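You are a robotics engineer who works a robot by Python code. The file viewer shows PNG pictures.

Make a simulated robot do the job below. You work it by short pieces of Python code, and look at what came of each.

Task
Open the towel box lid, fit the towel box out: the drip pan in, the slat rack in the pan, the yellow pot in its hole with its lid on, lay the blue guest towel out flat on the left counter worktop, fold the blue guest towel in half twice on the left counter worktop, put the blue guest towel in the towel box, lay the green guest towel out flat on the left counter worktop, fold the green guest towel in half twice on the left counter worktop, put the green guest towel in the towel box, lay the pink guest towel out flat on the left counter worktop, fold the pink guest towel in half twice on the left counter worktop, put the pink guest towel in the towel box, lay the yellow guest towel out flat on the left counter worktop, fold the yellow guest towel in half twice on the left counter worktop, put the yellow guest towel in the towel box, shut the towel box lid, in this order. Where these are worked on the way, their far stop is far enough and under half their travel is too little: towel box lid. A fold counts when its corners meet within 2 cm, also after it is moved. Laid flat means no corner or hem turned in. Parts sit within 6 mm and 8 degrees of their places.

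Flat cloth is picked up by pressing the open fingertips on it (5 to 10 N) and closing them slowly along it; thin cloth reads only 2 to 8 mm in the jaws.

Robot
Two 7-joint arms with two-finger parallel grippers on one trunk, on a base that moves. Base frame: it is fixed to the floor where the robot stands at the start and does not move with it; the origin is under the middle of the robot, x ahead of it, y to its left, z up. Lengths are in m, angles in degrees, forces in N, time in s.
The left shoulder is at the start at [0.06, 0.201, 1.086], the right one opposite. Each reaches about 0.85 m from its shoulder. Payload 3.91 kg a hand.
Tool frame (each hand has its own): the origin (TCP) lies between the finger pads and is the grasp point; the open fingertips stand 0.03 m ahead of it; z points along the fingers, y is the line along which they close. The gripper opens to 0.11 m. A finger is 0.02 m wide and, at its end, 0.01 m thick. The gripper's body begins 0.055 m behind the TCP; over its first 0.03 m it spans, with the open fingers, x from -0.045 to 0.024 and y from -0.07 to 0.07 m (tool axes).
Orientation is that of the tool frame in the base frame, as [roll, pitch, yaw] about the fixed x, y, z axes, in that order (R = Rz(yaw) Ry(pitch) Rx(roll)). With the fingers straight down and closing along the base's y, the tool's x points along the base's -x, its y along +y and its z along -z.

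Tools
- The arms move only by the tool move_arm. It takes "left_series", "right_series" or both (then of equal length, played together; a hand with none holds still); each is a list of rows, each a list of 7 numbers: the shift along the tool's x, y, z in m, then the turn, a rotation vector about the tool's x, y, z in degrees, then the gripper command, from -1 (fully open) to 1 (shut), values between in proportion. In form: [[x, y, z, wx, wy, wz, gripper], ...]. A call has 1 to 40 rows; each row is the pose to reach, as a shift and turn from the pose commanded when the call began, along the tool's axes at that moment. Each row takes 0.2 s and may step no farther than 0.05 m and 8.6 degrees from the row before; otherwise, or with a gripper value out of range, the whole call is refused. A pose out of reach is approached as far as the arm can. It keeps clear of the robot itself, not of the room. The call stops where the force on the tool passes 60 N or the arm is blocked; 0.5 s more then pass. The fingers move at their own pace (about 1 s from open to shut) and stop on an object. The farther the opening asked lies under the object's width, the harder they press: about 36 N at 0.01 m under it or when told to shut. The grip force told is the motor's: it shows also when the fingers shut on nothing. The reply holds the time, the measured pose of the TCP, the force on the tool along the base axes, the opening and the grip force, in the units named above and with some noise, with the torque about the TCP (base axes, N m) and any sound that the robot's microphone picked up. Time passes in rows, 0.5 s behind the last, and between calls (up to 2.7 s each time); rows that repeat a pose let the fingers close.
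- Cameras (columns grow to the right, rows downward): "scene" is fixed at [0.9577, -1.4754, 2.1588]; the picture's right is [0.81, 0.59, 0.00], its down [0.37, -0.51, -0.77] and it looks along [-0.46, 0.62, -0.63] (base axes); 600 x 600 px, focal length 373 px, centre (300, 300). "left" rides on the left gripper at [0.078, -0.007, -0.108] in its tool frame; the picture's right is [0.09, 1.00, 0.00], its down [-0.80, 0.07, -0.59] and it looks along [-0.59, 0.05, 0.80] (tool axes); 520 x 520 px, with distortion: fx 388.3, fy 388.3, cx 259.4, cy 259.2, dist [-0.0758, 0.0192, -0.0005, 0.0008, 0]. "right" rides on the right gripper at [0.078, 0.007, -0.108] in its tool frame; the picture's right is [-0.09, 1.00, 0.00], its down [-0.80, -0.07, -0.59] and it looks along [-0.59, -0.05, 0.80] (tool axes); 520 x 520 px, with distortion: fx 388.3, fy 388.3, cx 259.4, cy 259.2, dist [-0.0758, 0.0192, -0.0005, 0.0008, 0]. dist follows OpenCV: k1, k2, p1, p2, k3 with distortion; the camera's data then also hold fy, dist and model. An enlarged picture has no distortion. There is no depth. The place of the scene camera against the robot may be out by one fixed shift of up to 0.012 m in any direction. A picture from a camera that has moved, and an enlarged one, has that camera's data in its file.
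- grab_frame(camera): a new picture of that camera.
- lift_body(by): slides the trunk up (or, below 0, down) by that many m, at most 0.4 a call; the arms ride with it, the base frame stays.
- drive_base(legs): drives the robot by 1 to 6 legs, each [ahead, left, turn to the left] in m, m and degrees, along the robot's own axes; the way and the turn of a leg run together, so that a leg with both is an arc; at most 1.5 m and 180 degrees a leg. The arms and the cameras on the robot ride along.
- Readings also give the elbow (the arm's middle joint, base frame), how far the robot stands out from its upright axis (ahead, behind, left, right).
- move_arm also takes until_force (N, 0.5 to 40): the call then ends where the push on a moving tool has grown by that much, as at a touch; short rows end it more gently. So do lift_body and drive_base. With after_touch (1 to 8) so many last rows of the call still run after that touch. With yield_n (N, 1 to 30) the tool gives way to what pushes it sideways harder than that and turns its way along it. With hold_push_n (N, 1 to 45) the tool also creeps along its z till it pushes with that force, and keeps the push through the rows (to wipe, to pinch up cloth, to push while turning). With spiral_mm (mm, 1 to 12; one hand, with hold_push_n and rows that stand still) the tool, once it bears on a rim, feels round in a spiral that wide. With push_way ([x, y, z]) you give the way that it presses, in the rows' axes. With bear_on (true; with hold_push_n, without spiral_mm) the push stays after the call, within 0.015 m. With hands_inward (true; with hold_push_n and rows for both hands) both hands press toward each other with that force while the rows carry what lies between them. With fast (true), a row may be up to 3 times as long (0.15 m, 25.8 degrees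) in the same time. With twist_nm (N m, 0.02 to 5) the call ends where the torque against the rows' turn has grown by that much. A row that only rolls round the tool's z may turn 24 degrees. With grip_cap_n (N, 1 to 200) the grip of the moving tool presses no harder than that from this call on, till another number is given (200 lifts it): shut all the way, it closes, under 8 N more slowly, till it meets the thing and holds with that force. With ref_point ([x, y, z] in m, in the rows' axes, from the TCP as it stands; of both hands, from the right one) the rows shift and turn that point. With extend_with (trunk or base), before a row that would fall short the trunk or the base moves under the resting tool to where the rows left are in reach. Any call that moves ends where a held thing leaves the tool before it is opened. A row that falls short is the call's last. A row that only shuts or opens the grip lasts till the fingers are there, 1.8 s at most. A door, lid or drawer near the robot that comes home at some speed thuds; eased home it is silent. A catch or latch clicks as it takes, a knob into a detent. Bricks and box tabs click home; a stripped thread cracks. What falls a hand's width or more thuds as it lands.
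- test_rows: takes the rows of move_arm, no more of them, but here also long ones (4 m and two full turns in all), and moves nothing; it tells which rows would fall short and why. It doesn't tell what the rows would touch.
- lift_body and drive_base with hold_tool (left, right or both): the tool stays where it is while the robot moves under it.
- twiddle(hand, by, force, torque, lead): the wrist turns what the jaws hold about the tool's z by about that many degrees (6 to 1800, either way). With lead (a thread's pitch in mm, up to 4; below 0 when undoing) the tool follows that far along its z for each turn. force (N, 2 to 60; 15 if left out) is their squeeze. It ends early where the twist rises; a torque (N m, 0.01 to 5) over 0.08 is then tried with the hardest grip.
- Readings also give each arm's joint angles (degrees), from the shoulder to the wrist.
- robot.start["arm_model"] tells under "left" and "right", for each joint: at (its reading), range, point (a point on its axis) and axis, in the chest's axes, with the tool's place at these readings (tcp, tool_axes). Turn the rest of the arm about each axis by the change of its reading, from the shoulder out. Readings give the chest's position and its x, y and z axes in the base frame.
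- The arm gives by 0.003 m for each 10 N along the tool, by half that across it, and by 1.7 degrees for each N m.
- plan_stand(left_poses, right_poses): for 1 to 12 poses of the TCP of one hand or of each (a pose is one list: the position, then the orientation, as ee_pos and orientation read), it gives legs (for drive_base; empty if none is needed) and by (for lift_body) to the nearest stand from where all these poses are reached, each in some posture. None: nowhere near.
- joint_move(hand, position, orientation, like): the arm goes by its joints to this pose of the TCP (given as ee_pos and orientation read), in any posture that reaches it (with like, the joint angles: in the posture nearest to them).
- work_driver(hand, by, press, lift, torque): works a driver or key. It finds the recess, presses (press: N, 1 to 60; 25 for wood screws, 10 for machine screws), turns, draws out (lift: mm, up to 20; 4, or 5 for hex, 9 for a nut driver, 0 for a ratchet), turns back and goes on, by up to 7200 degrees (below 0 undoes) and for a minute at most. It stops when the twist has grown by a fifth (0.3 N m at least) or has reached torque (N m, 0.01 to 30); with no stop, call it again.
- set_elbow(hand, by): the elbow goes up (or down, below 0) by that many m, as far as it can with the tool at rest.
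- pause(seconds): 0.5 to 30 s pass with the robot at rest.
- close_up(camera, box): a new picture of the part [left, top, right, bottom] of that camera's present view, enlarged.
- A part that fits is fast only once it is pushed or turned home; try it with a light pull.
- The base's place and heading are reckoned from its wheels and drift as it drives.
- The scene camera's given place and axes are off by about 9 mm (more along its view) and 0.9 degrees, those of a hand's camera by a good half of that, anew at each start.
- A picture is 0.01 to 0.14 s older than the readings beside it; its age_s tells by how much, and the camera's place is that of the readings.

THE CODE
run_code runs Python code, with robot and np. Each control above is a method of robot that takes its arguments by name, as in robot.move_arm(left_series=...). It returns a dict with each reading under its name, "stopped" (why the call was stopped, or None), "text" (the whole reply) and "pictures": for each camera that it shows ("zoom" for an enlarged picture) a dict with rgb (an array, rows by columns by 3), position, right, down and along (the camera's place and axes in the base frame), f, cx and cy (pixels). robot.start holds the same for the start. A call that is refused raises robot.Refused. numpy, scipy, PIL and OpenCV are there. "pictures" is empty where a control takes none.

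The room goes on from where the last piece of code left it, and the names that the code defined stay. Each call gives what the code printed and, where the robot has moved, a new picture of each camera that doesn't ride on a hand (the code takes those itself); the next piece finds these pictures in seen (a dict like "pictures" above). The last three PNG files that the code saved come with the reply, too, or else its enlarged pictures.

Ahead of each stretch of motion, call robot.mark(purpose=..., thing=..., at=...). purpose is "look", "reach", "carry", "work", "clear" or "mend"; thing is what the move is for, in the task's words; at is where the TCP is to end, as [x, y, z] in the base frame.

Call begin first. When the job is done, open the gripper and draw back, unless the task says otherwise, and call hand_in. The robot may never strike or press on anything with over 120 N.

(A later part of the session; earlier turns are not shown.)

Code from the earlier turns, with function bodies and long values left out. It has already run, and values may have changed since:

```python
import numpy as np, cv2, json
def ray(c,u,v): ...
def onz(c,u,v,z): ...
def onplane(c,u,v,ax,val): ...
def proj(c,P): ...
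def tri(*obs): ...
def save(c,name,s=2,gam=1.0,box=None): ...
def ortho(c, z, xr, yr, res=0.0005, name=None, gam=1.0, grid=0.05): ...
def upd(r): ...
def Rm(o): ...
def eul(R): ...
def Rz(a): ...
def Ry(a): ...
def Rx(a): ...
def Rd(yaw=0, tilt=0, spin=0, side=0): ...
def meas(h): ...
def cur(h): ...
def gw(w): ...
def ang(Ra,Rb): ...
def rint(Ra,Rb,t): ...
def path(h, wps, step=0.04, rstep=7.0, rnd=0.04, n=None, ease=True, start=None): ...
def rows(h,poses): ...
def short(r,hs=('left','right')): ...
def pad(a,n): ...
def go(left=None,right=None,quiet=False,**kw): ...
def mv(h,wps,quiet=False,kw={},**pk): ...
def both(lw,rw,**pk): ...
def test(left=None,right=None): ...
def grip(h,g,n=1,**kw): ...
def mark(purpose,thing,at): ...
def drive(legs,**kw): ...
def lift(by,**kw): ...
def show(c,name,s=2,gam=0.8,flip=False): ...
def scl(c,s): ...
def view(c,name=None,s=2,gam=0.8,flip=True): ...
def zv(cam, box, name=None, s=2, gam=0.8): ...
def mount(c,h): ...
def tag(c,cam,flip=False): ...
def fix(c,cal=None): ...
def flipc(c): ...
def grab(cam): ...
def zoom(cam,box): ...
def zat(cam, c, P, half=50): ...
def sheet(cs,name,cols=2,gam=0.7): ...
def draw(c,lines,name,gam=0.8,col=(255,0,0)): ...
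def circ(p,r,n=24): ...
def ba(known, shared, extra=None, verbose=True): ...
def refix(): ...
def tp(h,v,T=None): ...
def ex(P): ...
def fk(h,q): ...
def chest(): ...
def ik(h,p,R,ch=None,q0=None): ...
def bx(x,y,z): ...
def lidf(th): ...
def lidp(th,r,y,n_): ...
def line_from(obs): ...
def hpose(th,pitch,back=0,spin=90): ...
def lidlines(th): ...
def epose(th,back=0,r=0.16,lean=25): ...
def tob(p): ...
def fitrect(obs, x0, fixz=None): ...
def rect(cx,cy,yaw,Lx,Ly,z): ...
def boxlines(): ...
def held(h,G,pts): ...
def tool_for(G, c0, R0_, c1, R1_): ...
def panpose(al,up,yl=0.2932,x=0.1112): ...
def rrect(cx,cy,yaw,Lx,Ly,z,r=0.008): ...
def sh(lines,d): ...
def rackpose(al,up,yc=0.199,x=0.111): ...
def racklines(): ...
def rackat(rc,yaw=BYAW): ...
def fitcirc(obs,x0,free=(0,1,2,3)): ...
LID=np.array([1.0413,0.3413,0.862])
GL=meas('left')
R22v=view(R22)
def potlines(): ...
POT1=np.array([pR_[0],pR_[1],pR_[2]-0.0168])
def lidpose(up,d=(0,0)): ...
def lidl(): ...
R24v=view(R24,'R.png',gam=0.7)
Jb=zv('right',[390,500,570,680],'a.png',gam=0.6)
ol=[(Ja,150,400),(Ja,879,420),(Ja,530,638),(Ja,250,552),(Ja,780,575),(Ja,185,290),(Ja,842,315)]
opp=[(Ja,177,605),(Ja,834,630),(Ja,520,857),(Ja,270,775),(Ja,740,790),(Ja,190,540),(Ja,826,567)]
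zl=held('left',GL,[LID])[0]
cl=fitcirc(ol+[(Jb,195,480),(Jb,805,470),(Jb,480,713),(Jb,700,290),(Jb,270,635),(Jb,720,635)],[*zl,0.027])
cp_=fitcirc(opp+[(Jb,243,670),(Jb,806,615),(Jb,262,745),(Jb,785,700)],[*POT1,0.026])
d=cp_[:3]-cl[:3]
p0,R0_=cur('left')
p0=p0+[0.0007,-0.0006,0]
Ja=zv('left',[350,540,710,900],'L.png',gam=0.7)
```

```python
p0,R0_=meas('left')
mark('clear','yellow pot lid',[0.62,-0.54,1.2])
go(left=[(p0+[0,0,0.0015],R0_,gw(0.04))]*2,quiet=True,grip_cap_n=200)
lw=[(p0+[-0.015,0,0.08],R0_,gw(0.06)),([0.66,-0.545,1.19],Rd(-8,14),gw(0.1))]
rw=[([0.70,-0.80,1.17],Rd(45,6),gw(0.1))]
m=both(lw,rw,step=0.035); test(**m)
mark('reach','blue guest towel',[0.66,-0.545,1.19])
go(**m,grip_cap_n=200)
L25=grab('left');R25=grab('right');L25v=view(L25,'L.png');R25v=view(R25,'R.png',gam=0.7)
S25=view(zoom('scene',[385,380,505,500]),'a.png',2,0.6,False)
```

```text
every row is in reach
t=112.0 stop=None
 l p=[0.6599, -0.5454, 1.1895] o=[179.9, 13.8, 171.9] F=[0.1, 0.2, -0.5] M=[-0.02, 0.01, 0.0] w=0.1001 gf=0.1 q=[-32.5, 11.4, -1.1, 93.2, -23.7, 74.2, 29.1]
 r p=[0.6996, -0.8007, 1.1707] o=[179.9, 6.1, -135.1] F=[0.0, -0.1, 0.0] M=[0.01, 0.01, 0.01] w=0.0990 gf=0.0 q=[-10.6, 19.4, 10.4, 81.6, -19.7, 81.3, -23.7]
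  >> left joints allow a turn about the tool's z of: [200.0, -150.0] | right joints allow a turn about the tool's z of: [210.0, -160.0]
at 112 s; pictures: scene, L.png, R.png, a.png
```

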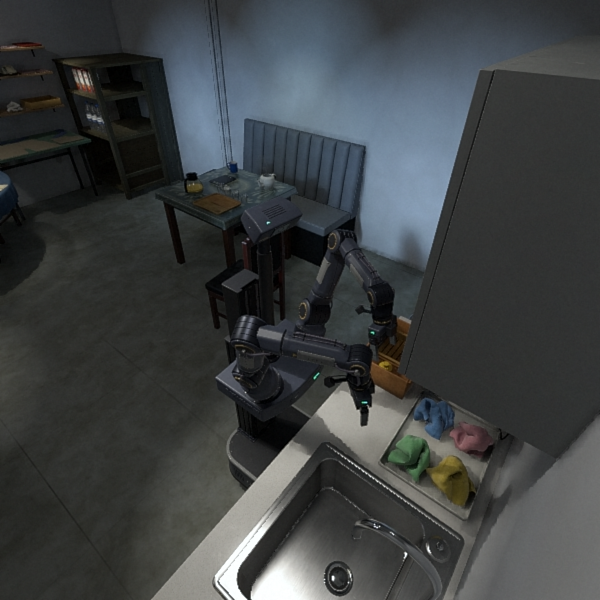

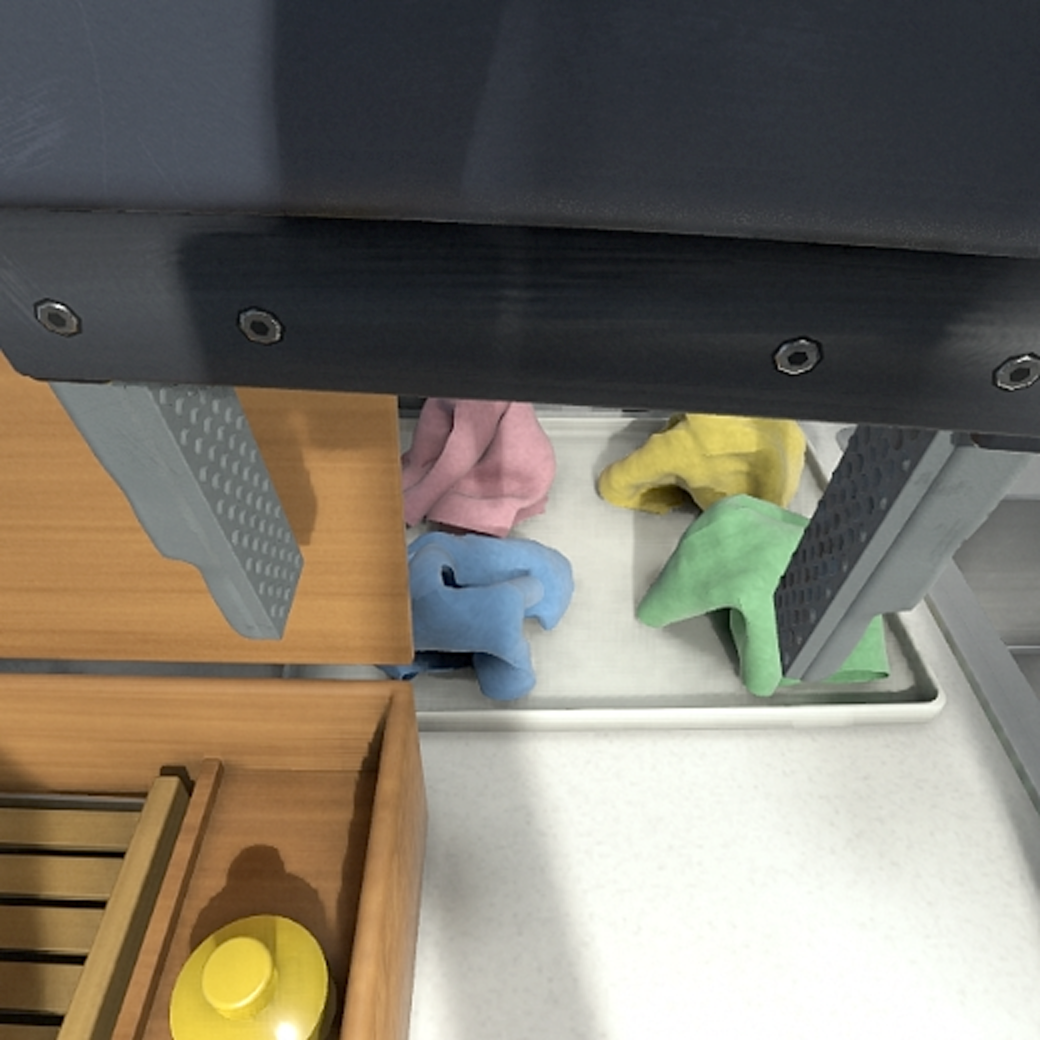

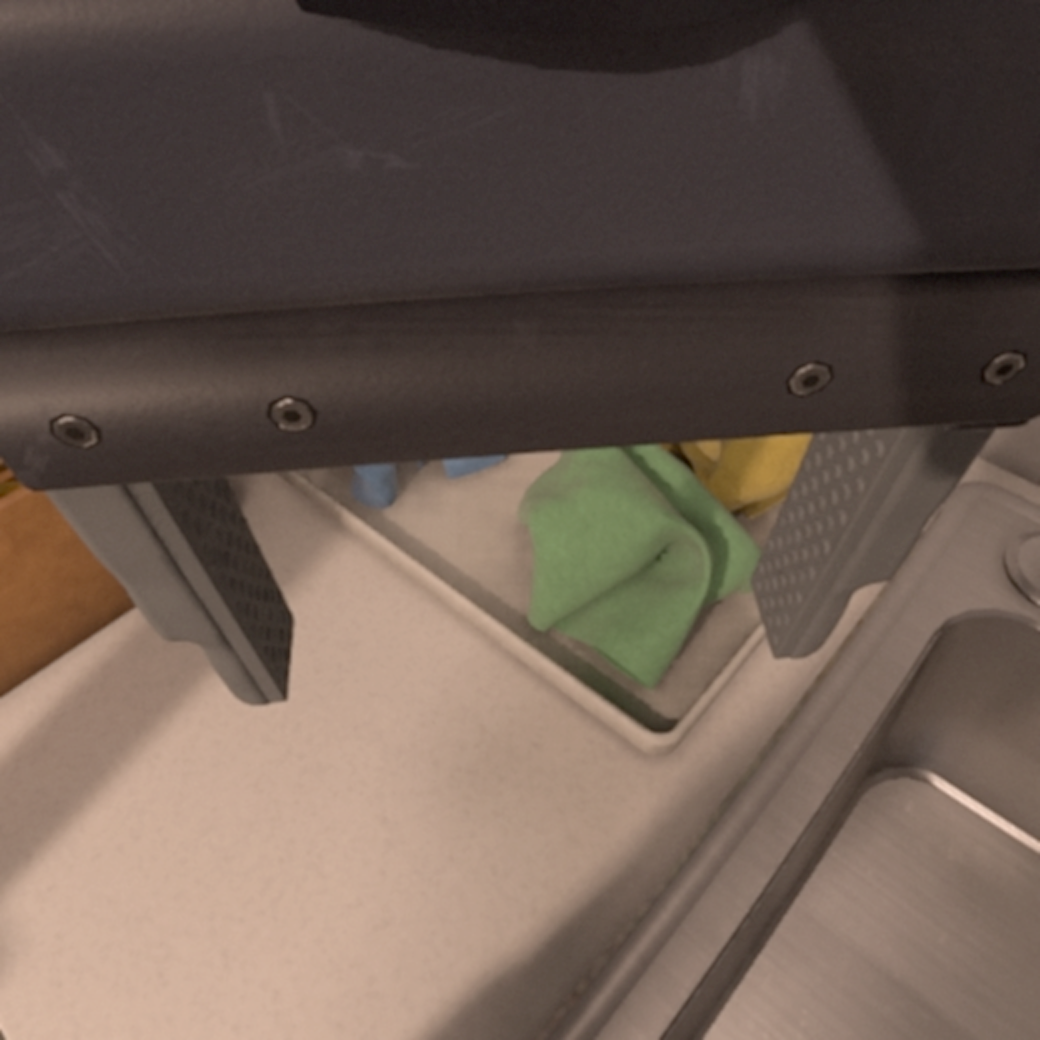

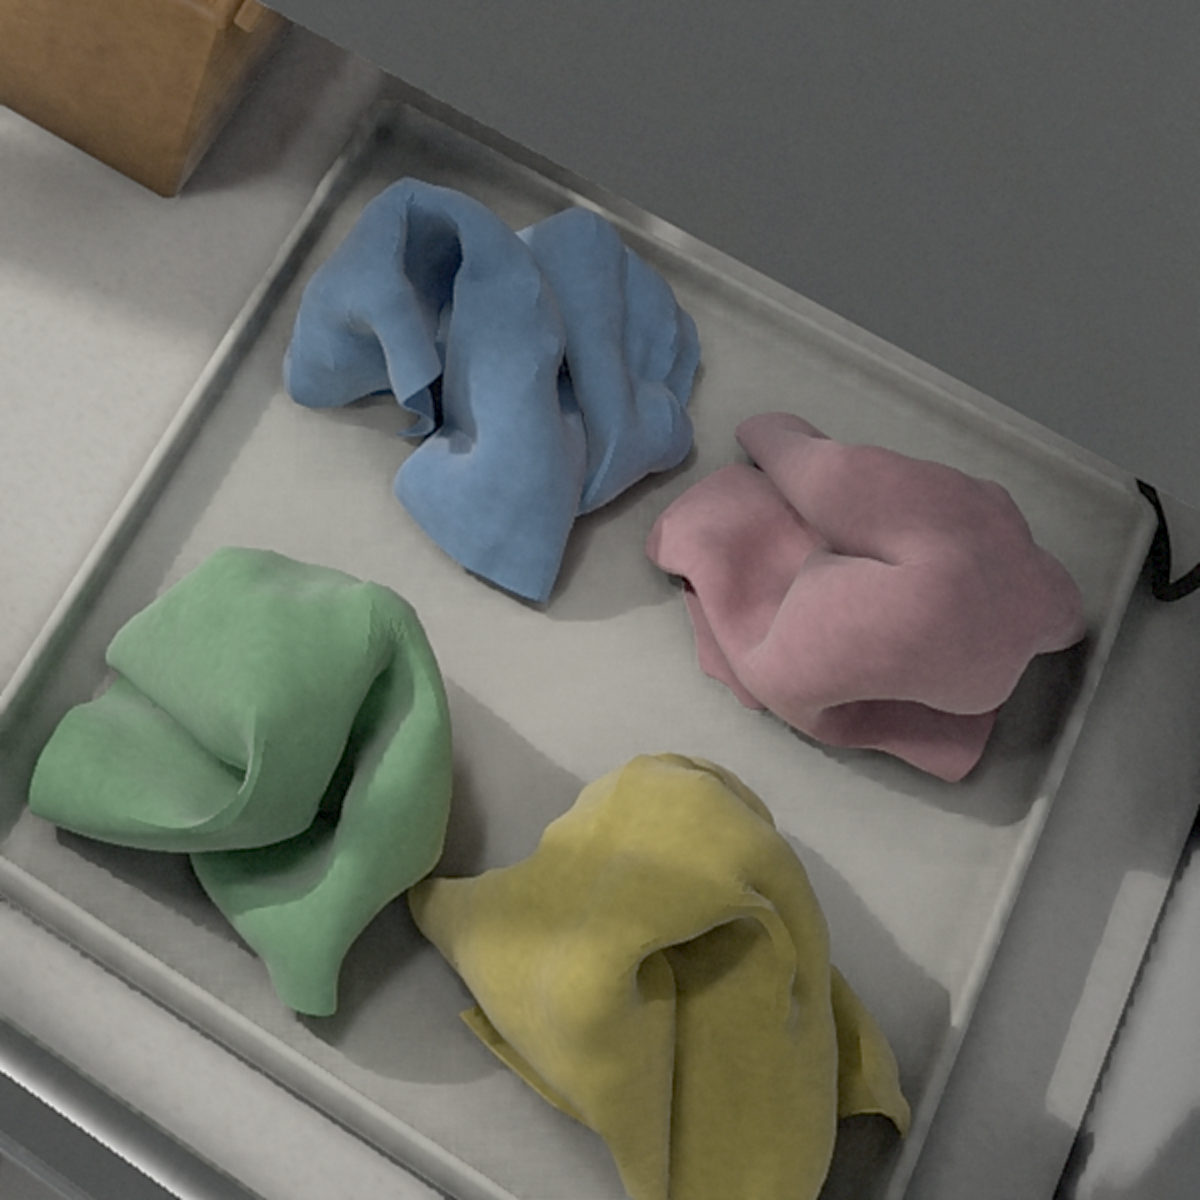

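```python
Ka=zv('left',[370,500,610,740],'a.png',gam=0.8)
Sb=view(zoom('scene',[405,390,465,450]),'b.png',2,0.6,False)
print('box BR bottom: scene',onz(S25,172,197,0.9074),'model',bx(0.22,0,0),'left',onz(L25v,428,818,0.9074))
print('tray corner',tri((L25v,940,704),(R25v,656,748)))
print('tray front L',onz(L25v,420,728,0.9074),onz(L25v,930,722,0.9074),onz(R25v,655,757,0.9074),onz(R25v,300,500,0.9074))
print('sink rim',onz(L25v,1040,812,0.9074),onz(L25v,930,605,0.9074),onz(R25v,548,1040,0.9074),onz(R25v,890,580,0.9074))
print('counter front',onz(R24v,232,1040,0.9074),onz(R24v,275,740,0.9074),onz(R22v,386,1040,0.9074))
print('box side',onz(R24v,298,764,0.9074),onz(R24v,685,738,0.9074))
Sf=view(zoom('scene',[300,360,440,500]),None,2,0.6,False); ortho(Sf,0.9074,(0.48,0.95),(-0.95,-0.45),0.0005,'c.png',0.7)
```

```text
box BR bottom: scene [ 0.7685 -0.5027  0.9074] model [ 0.7661 -0.5047  0.9074] left [ 0.7625 -0.5079  0.9074]
tray corner (array([ 0.8022, -0.7942,  0.9288]), [0.0009, 0.0009])
tray front L [ 0.8176 -0.5018  0.9074] [ 0.8062 -0.798   0.9074] [ 0.8071 -0.793   0.9074] [ 0.8112 -0.5093  0.9074]
sink rim [ 0.7458 -0.8333  0.9074] [ 0.8986 -0.842   0.9074] [ 0.6754 -0.8283  0.9074] [ 0.9928 -0.8423  0.9074]
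counter front [ 0.5292 -0.6217  0.9074] [ 0.5362 -0.4728  0.9074] [ 0.5209 -0.7779  0.9074]
box side [ 0.5503 -0.4894  0.9074] [ 0.7665 -0.5016  0.9074]
at 112 s; pictures: a.png, b.png, c.png
```

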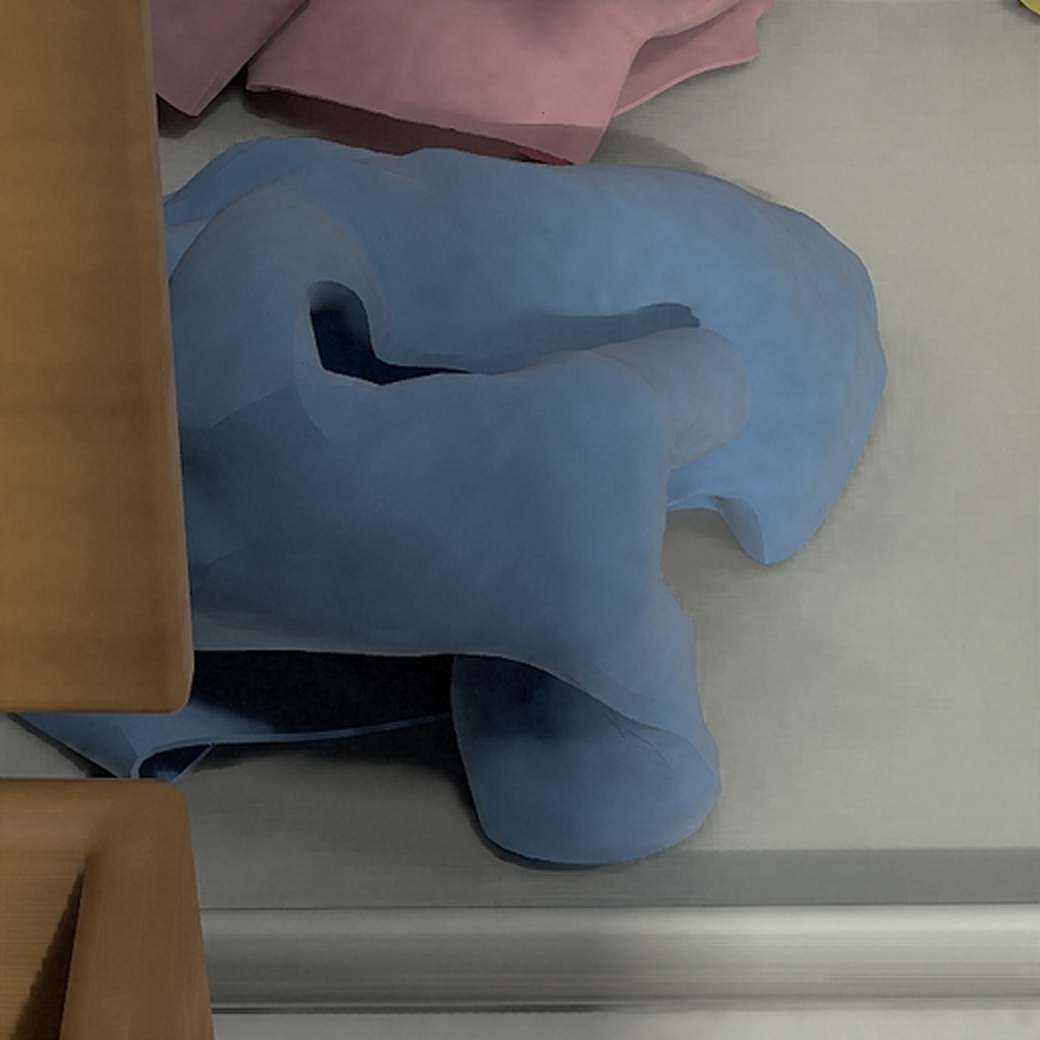

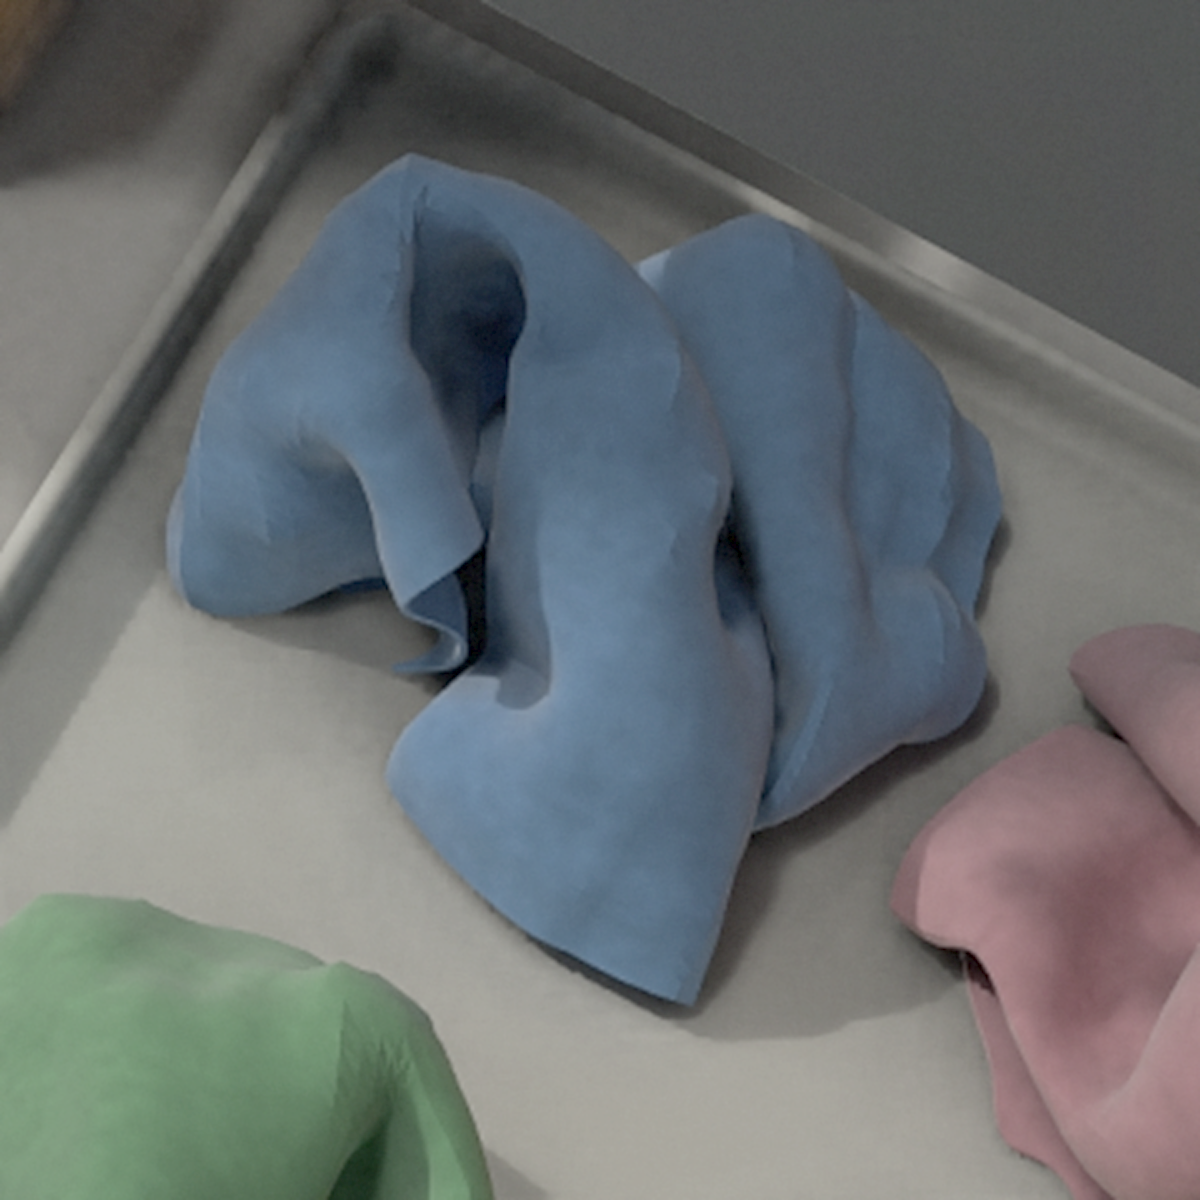

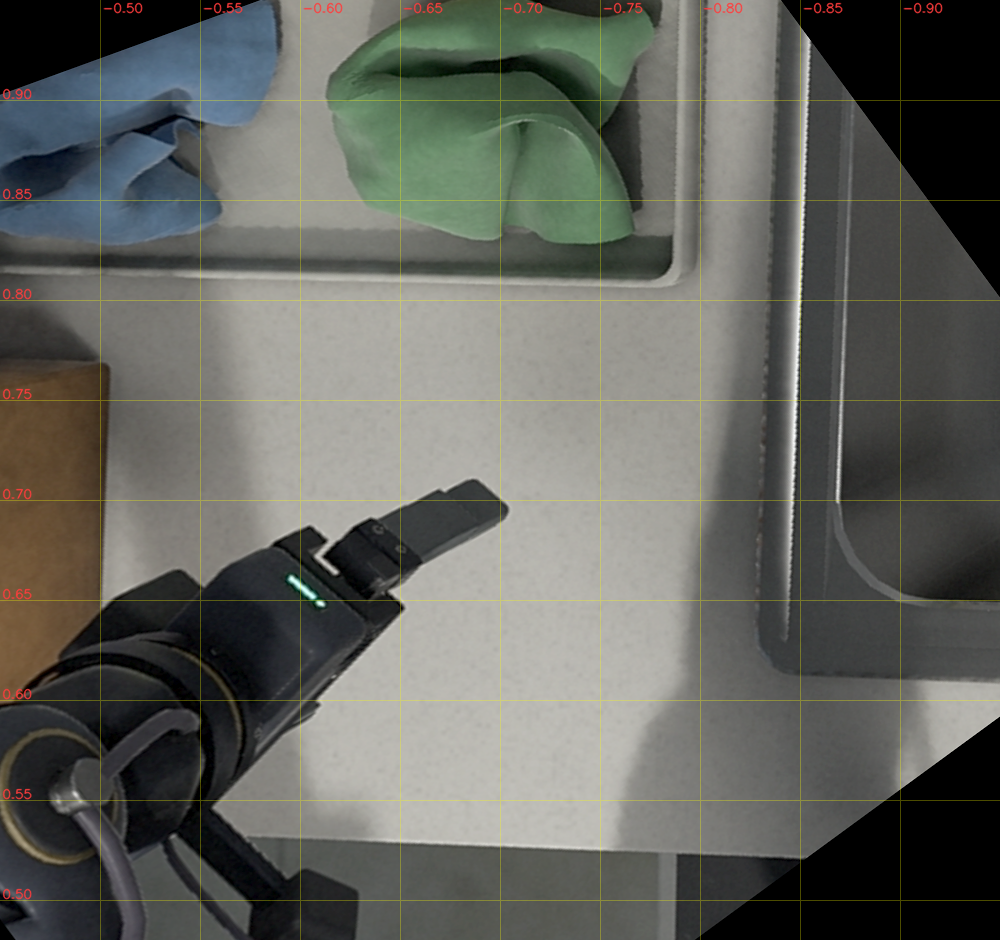

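```python
CZ=0.9074
print(onz(Sb,693,1003,0.918),onz(Sb,390,770,0.918),onz(Ka,770,563,0.916),onz(Ka,885,370,0.916))
print('fold end',tri((Sb,440,575),(Ka,750,400)),'top',tri((Sb,412,157),(Ka,285,190)),'green top',tri((S25,375,590),(L25v,742,497)))
RA=Rd(25,24)
pa=np.array([0.855,-0.635,1.045])
m=both([([0.60,-0.44,1.20],Rd(-50,25),gw(0.06))],[(pa,RA,gw(0.07))],step=0.035); test(**m)
mark('reach','blue guest towel',[0.92,-0.58,0.945])
go(**m)
R26=grab('right');R26v=view(R26,'R.png',gam=0.7)
Kb=zv('right',[330,460,730,860],'a.png',gam=0.7)
```

```text
[ 0.9508 -0.5916  0.918 ] [ 0.8893 -0.5795  0.918 ] [ 0.8811 -0.5783  0.916 ] [ 0.9196 -0.5993  0.916 ]
fold end (array([ 0.8806, -0.5697,  0.9561]), [0.0058, 0.0058]) top (array([ 0.8522, -0.5181,  1.0108]), [0.0054, 0.0054]) green top (array([ 0.9014, -0.687 ,  1.0054]), [0.0035, 0.0035])
every row is in reach
t=114.8 stop=None
 l p=[0.5998, -0.4404, 1.1999] o=[-179.9, 24.7, 130.2] F=[-0.4, 0.4, -0.5] M=[-0.06, -0.05, -0.01] w=0.0616 gf=0.0 q=[-23.8, -11.5, -11.5, 105.9, -7.3, 69.7, -37.0]
 r p=[0.8556, -0.6347, 1.0461] o=[-179.9, 23.9, -154.7] F=[0.7, 0.1, 0.0] M=[-0.01, 0.09, 0.0] w=0.0698 gf=0.0 q=[-22.3, 49.7, 4.1, 67.2, -25.7, 49.5, 8.0]
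  >> left joints allow a turn about the tool's z of: [140.0, -220.0] | right joints allow a turn about the tool's z of: [200.0, -200.0]
at 115 s; pictures: scene, R.png, a.png
```

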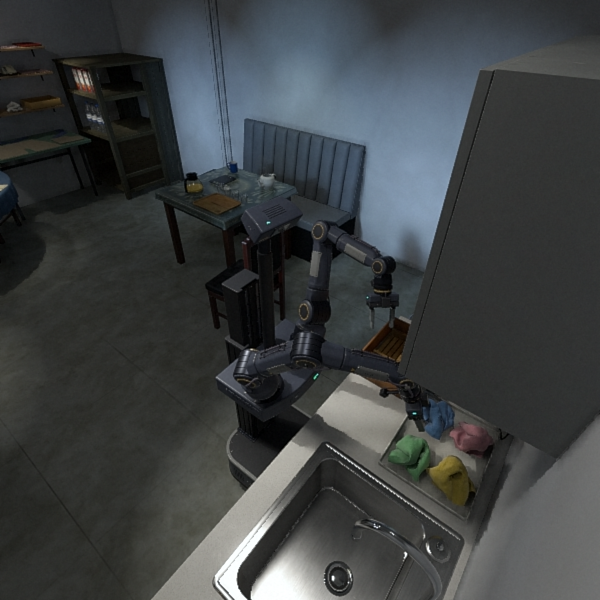

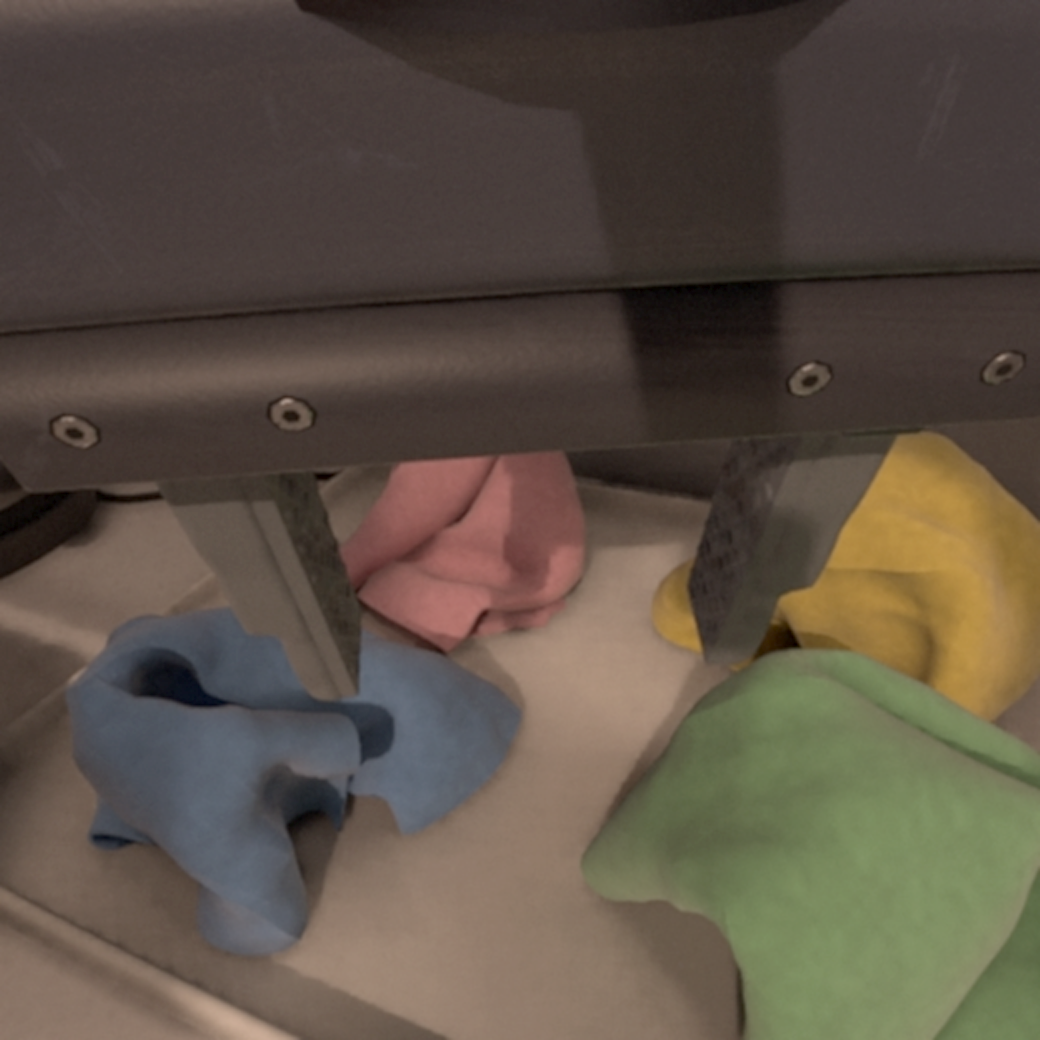

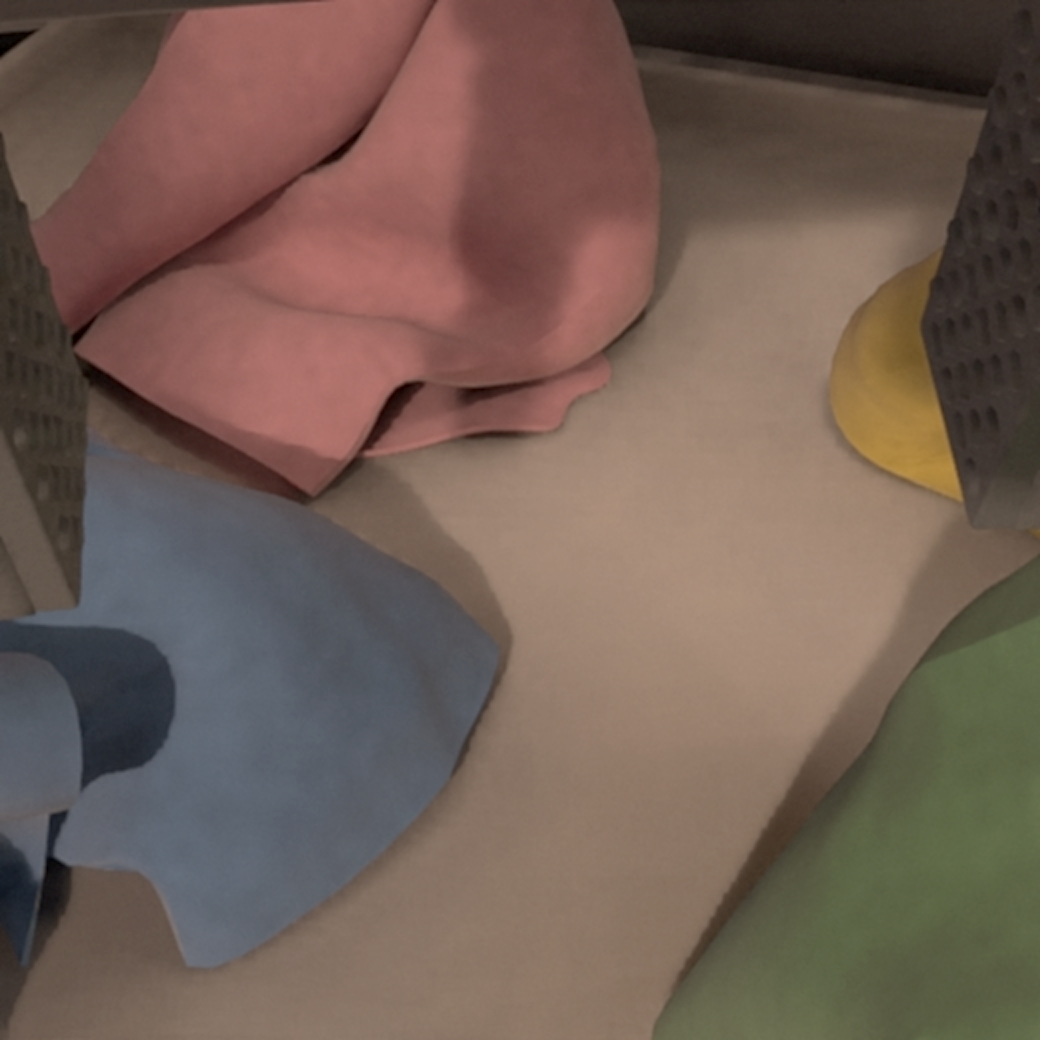

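```python
Kc=zv('right',[240,660,480,900],'a.png',gam=0.6)
print('corner',tri((Kb,190,967),(Ka,765,563)),tri((Kb,190,967),(Sb,390,775)))
print('edge2 bend',tri((Kb,148,877),(Ka,718,510)))
print('fold tip',tri((Kb,500,652),(Sb,693,1003)))
print('stub',tri((R26v,355,735),(Ka,748,380)),tri((R26v,355,735),(Sb,465,555)))
print('tip2',tri((R26v,340,828),(Sb,395,668)))
```

```text
corner (array([ 0.8822, -0.5775,  0.9156]), [0.0006, 0.0006]) (array([ 0.889 , -0.5725,  0.9066]), [0.0002, 0.0002])
edge2 bend (array([ 0.8861, -0.5706,  0.9238]), [0.0012, 0.0012])
fold tip (array([ 0.9502, -0.5907,  0.9128]), [0.0024, 0.0024])
stub (array([ 0.8751, -0.5725,  0.962 ]), [0.0018, 0.0018]) (array([ 0.8855, -0.5617,  0.9552]), [0.0044, 0.0044])
tip2 (array([ 0.8814, -0.5539,  0.9106]), [0.0005, 0.0005])
at 115 s; pictures: a.png
```

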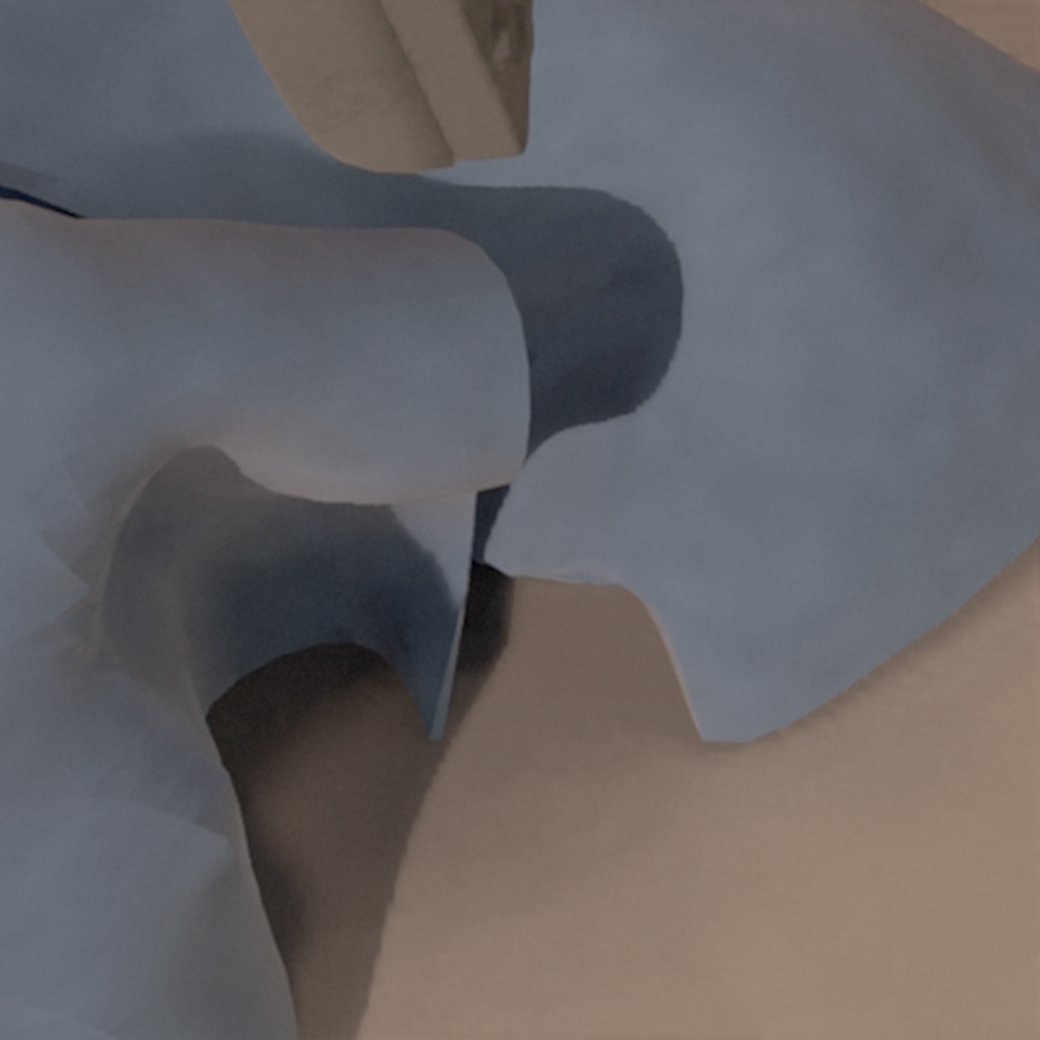

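```python
def tipat(t,R): return np.array(t,float)-R[:,2]*0.03
def tip(h): p,R=meas(h); return p+R[:,2]*0.03
RA=Rd(15,25); ta=np.array([0.905,-0.588,0.916])
rp=path('right',[(tipat(ta+[-0.008,-0.012,0.05],RA),RA,gw(0.045)),(tipat(ta+[0,0,0.012],RA),RA,gw(0.045))],step=0.025); test(right=rp)
mark('reach','blue guest towel',tipat(ta,RA))
go(right=rp)
go(right=[(tipat(ta+[0,0,d],RA),RA,gw(0.045)) for d in(0.006,0.001,-0.003,-0.007,-0.01)],until_force=5)
print(tip('right'))
R27=grab('right');R27v=view(R27,'R.png',gam=0.7)
```

```text
every row is in reach
t=116.5 stop=None
 r p=[0.8937, -0.5908, 0.9563] o=[-179.9, 25.1, -165.0] F=[0.3, -0.1, 0.1] M=[0.01, 0.04, 0.0] w=0.0450 gf=0.0 q=[-26.6, 65.5, -2.6, 57.2, -27.2, 43.3, 22.4]
  >> right joints allow a turn about the tool's z of: [180.0, -210.0]
t=117.8 stop=stopped in row 4 (right hand): the force on the tool changed by as much as was asked; the commanded pose now lies on the row's line, as far along as the tool got
 r p=[0.8937, -0.5904, 0.9476] o=[-180.0, 25.1, -165.0] F=[0.8, -0.2, 1.3] M=[0.05, 0.08, -0.01] w=0.0450 gf=0.1 q=[-26.5, 66.3, -2.8, 57.4, -27.2, 42.2, 22.6]
  >> right joints allow a turn about the tool's z of: [180.0, -210.0] | stopped in row 4 (right hand): the force on the tool changed by as much as was asked; the commanded pose now lies on the row's line, as far along as the tool got
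[ 0.906  -0.5871  0.9204]
at 118 s; pictures: scene, R.png
```

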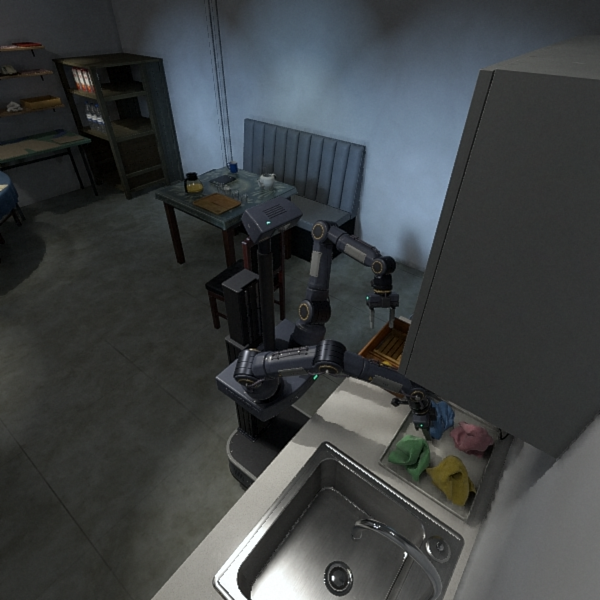

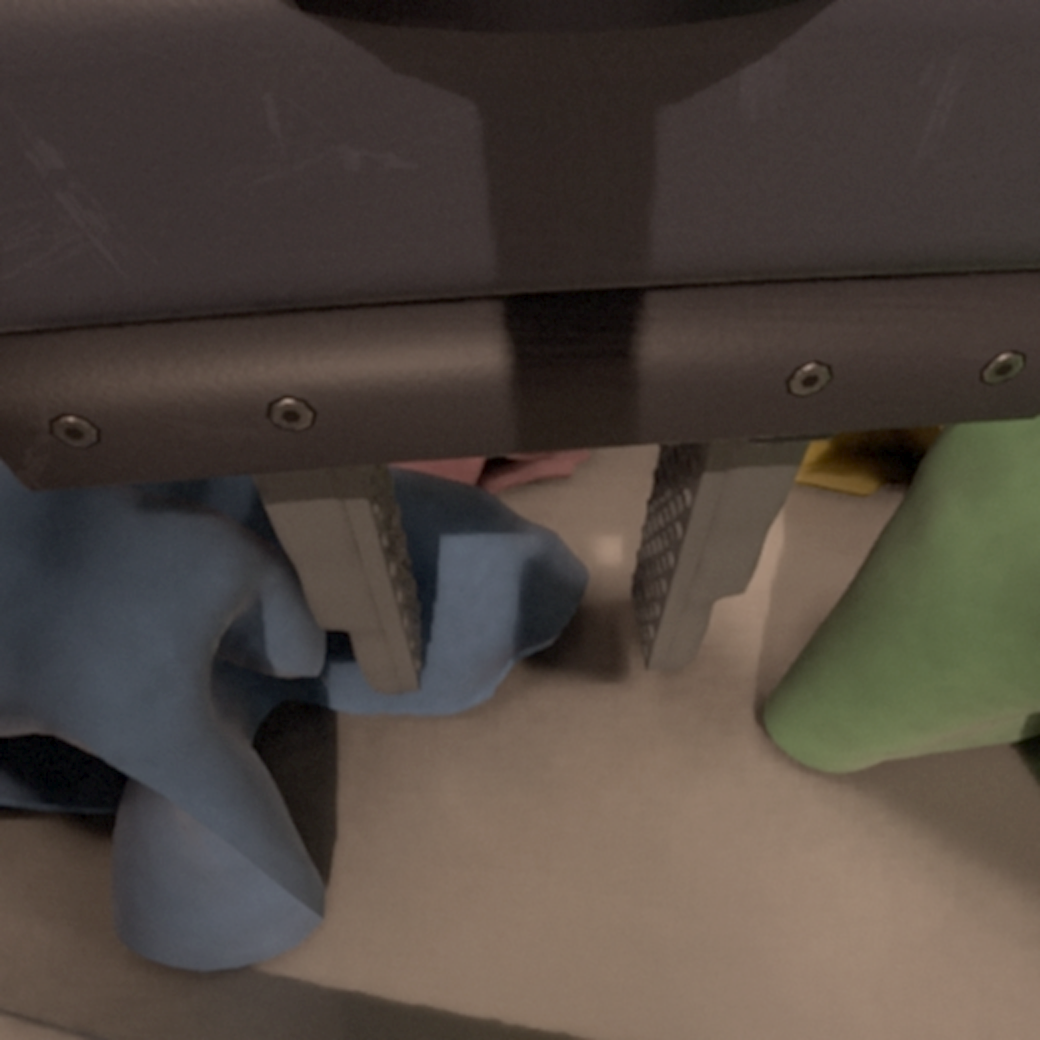

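```python
p,R=meas('right')
mark('work','blue guest towel',p)
r=go(right=[(p,R,gw(w)) for w in(0.045,0.04,0.034,0.028,0.022,0.016,0.010)]+[(p,R,1.0)]*2,hold_push_n=6)
p,R=meas('right')
mark('carry','blue guest towel',[0.64,-0.70,1.36])
r=go(right=path('right',[(p+[-0.015,-0.01,0.07],R)],step=0.02))
R28=grab('right');R28v=view(R28,'R.png',gam=0.7)
Sb2=view(zoom('scene',[395,370,475,450]),'a.png',2,0.6,False)
```

```text
t=126.2 stop=None
 r p=[0.8946, -0.5901, 0.9471] o=[179.9, 25.3, -164.7] F=[0.8, -0.2, 6.1] M=[0.04, 0.04, 0.0] w=0.0018 gf=35.4 q=[-26.3, 66.4, -2.7, 57.2, -27.2, 42.0, 22.2]
  >> right joints allow a turn about the tool's z of: [180.0, -210.0]
t=127.7 stop=None
 r p=[0.8795, -0.5999, 1.0135] o=[179.9, 25.1, -164.7] F=[0.4, 0.0, -0.4] M=[0.0, 0.03, 0.0] w=0.0018 gf=36.0 q=[-27.9, 58.4, -2.0, 59.9, -26.1, 47.8, 20.9]
  >> right joints allow a turn about the tool's z of: [180.0, -210.0]
at 128 s; pictures: scene, R.png, a.png
```

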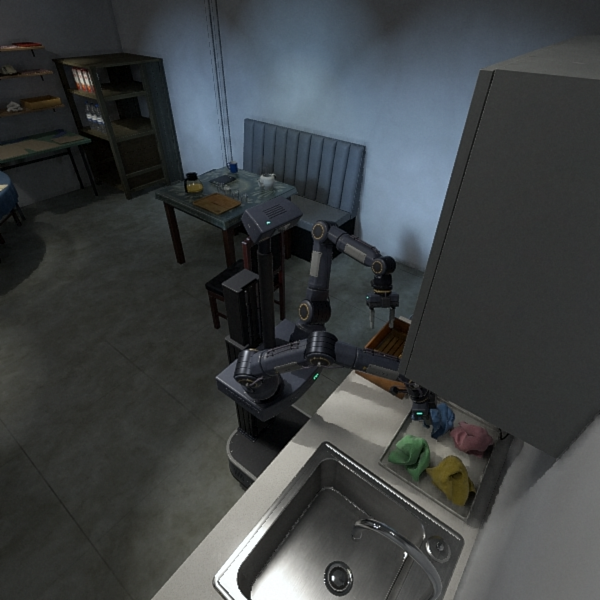

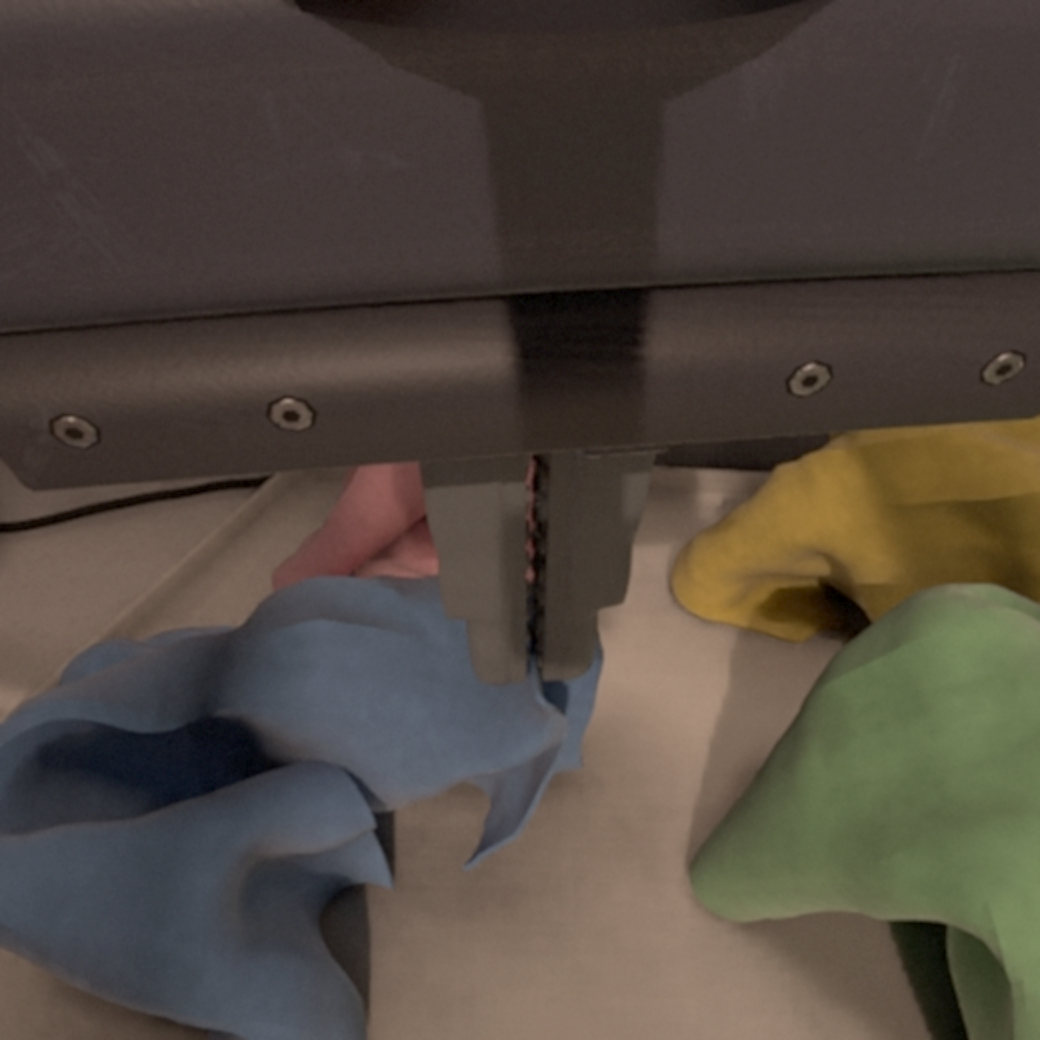

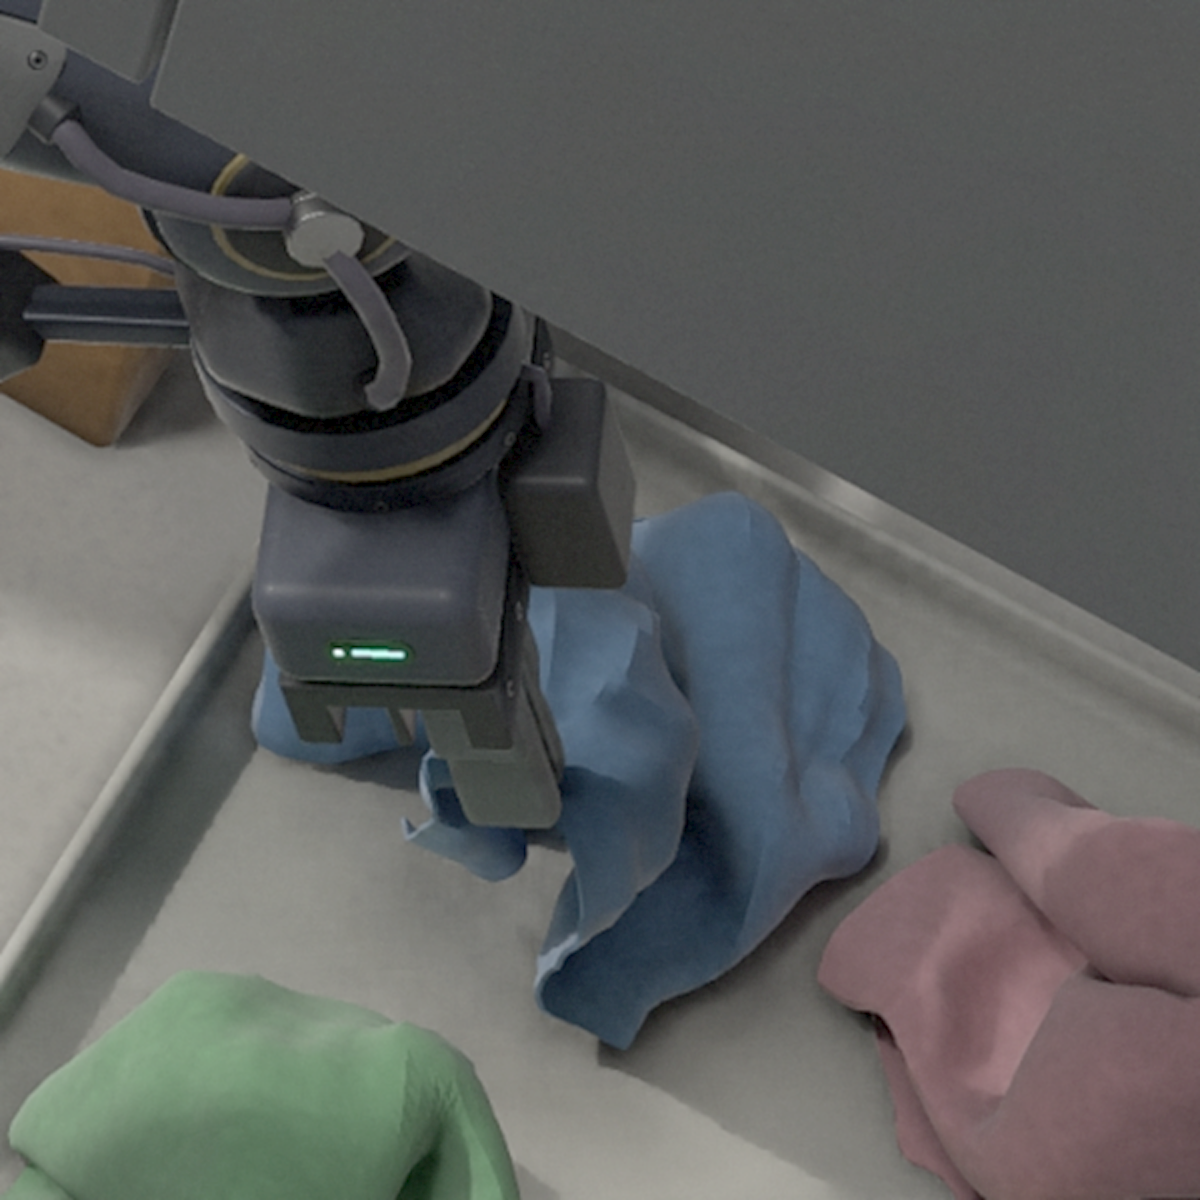

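```python
RH=Rd(10,48)
rp=path('right',[([0.86,-0.60,1.27],Rd(15,48)),([0.69,-0.70,1.33],RH)],step=0.035,rnd=0.07); test(right=rp)
go(right=rp)
L29=grab('left');L29v=view(L29,'L.png')
S29=grab('scene'); Sc=view(zat('scene',S29,[0.70,-0.70,1.15],65),'a.png',2,0.6,False)
R29=grab('right');R29v=view(R29,'R.png',gam=0.7)
```

```text
every row is in reach
t=131.3 stop=None
 r p=[0.6904, -0.6987, 1.3276] o=[-179.6, 48.0, -170.1] F=[0.9, -0.1, -0.8] M=[0.02, 0.05, 0.04] w=0.0018 gf=35.5 q=[-50.7, 6.4, -7.2, 87.4, -40.5, 59.3, 36.1]
  >> right joints allow a turn about the tool's z of: [130.0, -210.0]
at 133 s; pictures: scene, L.png, a.png, R.png
```

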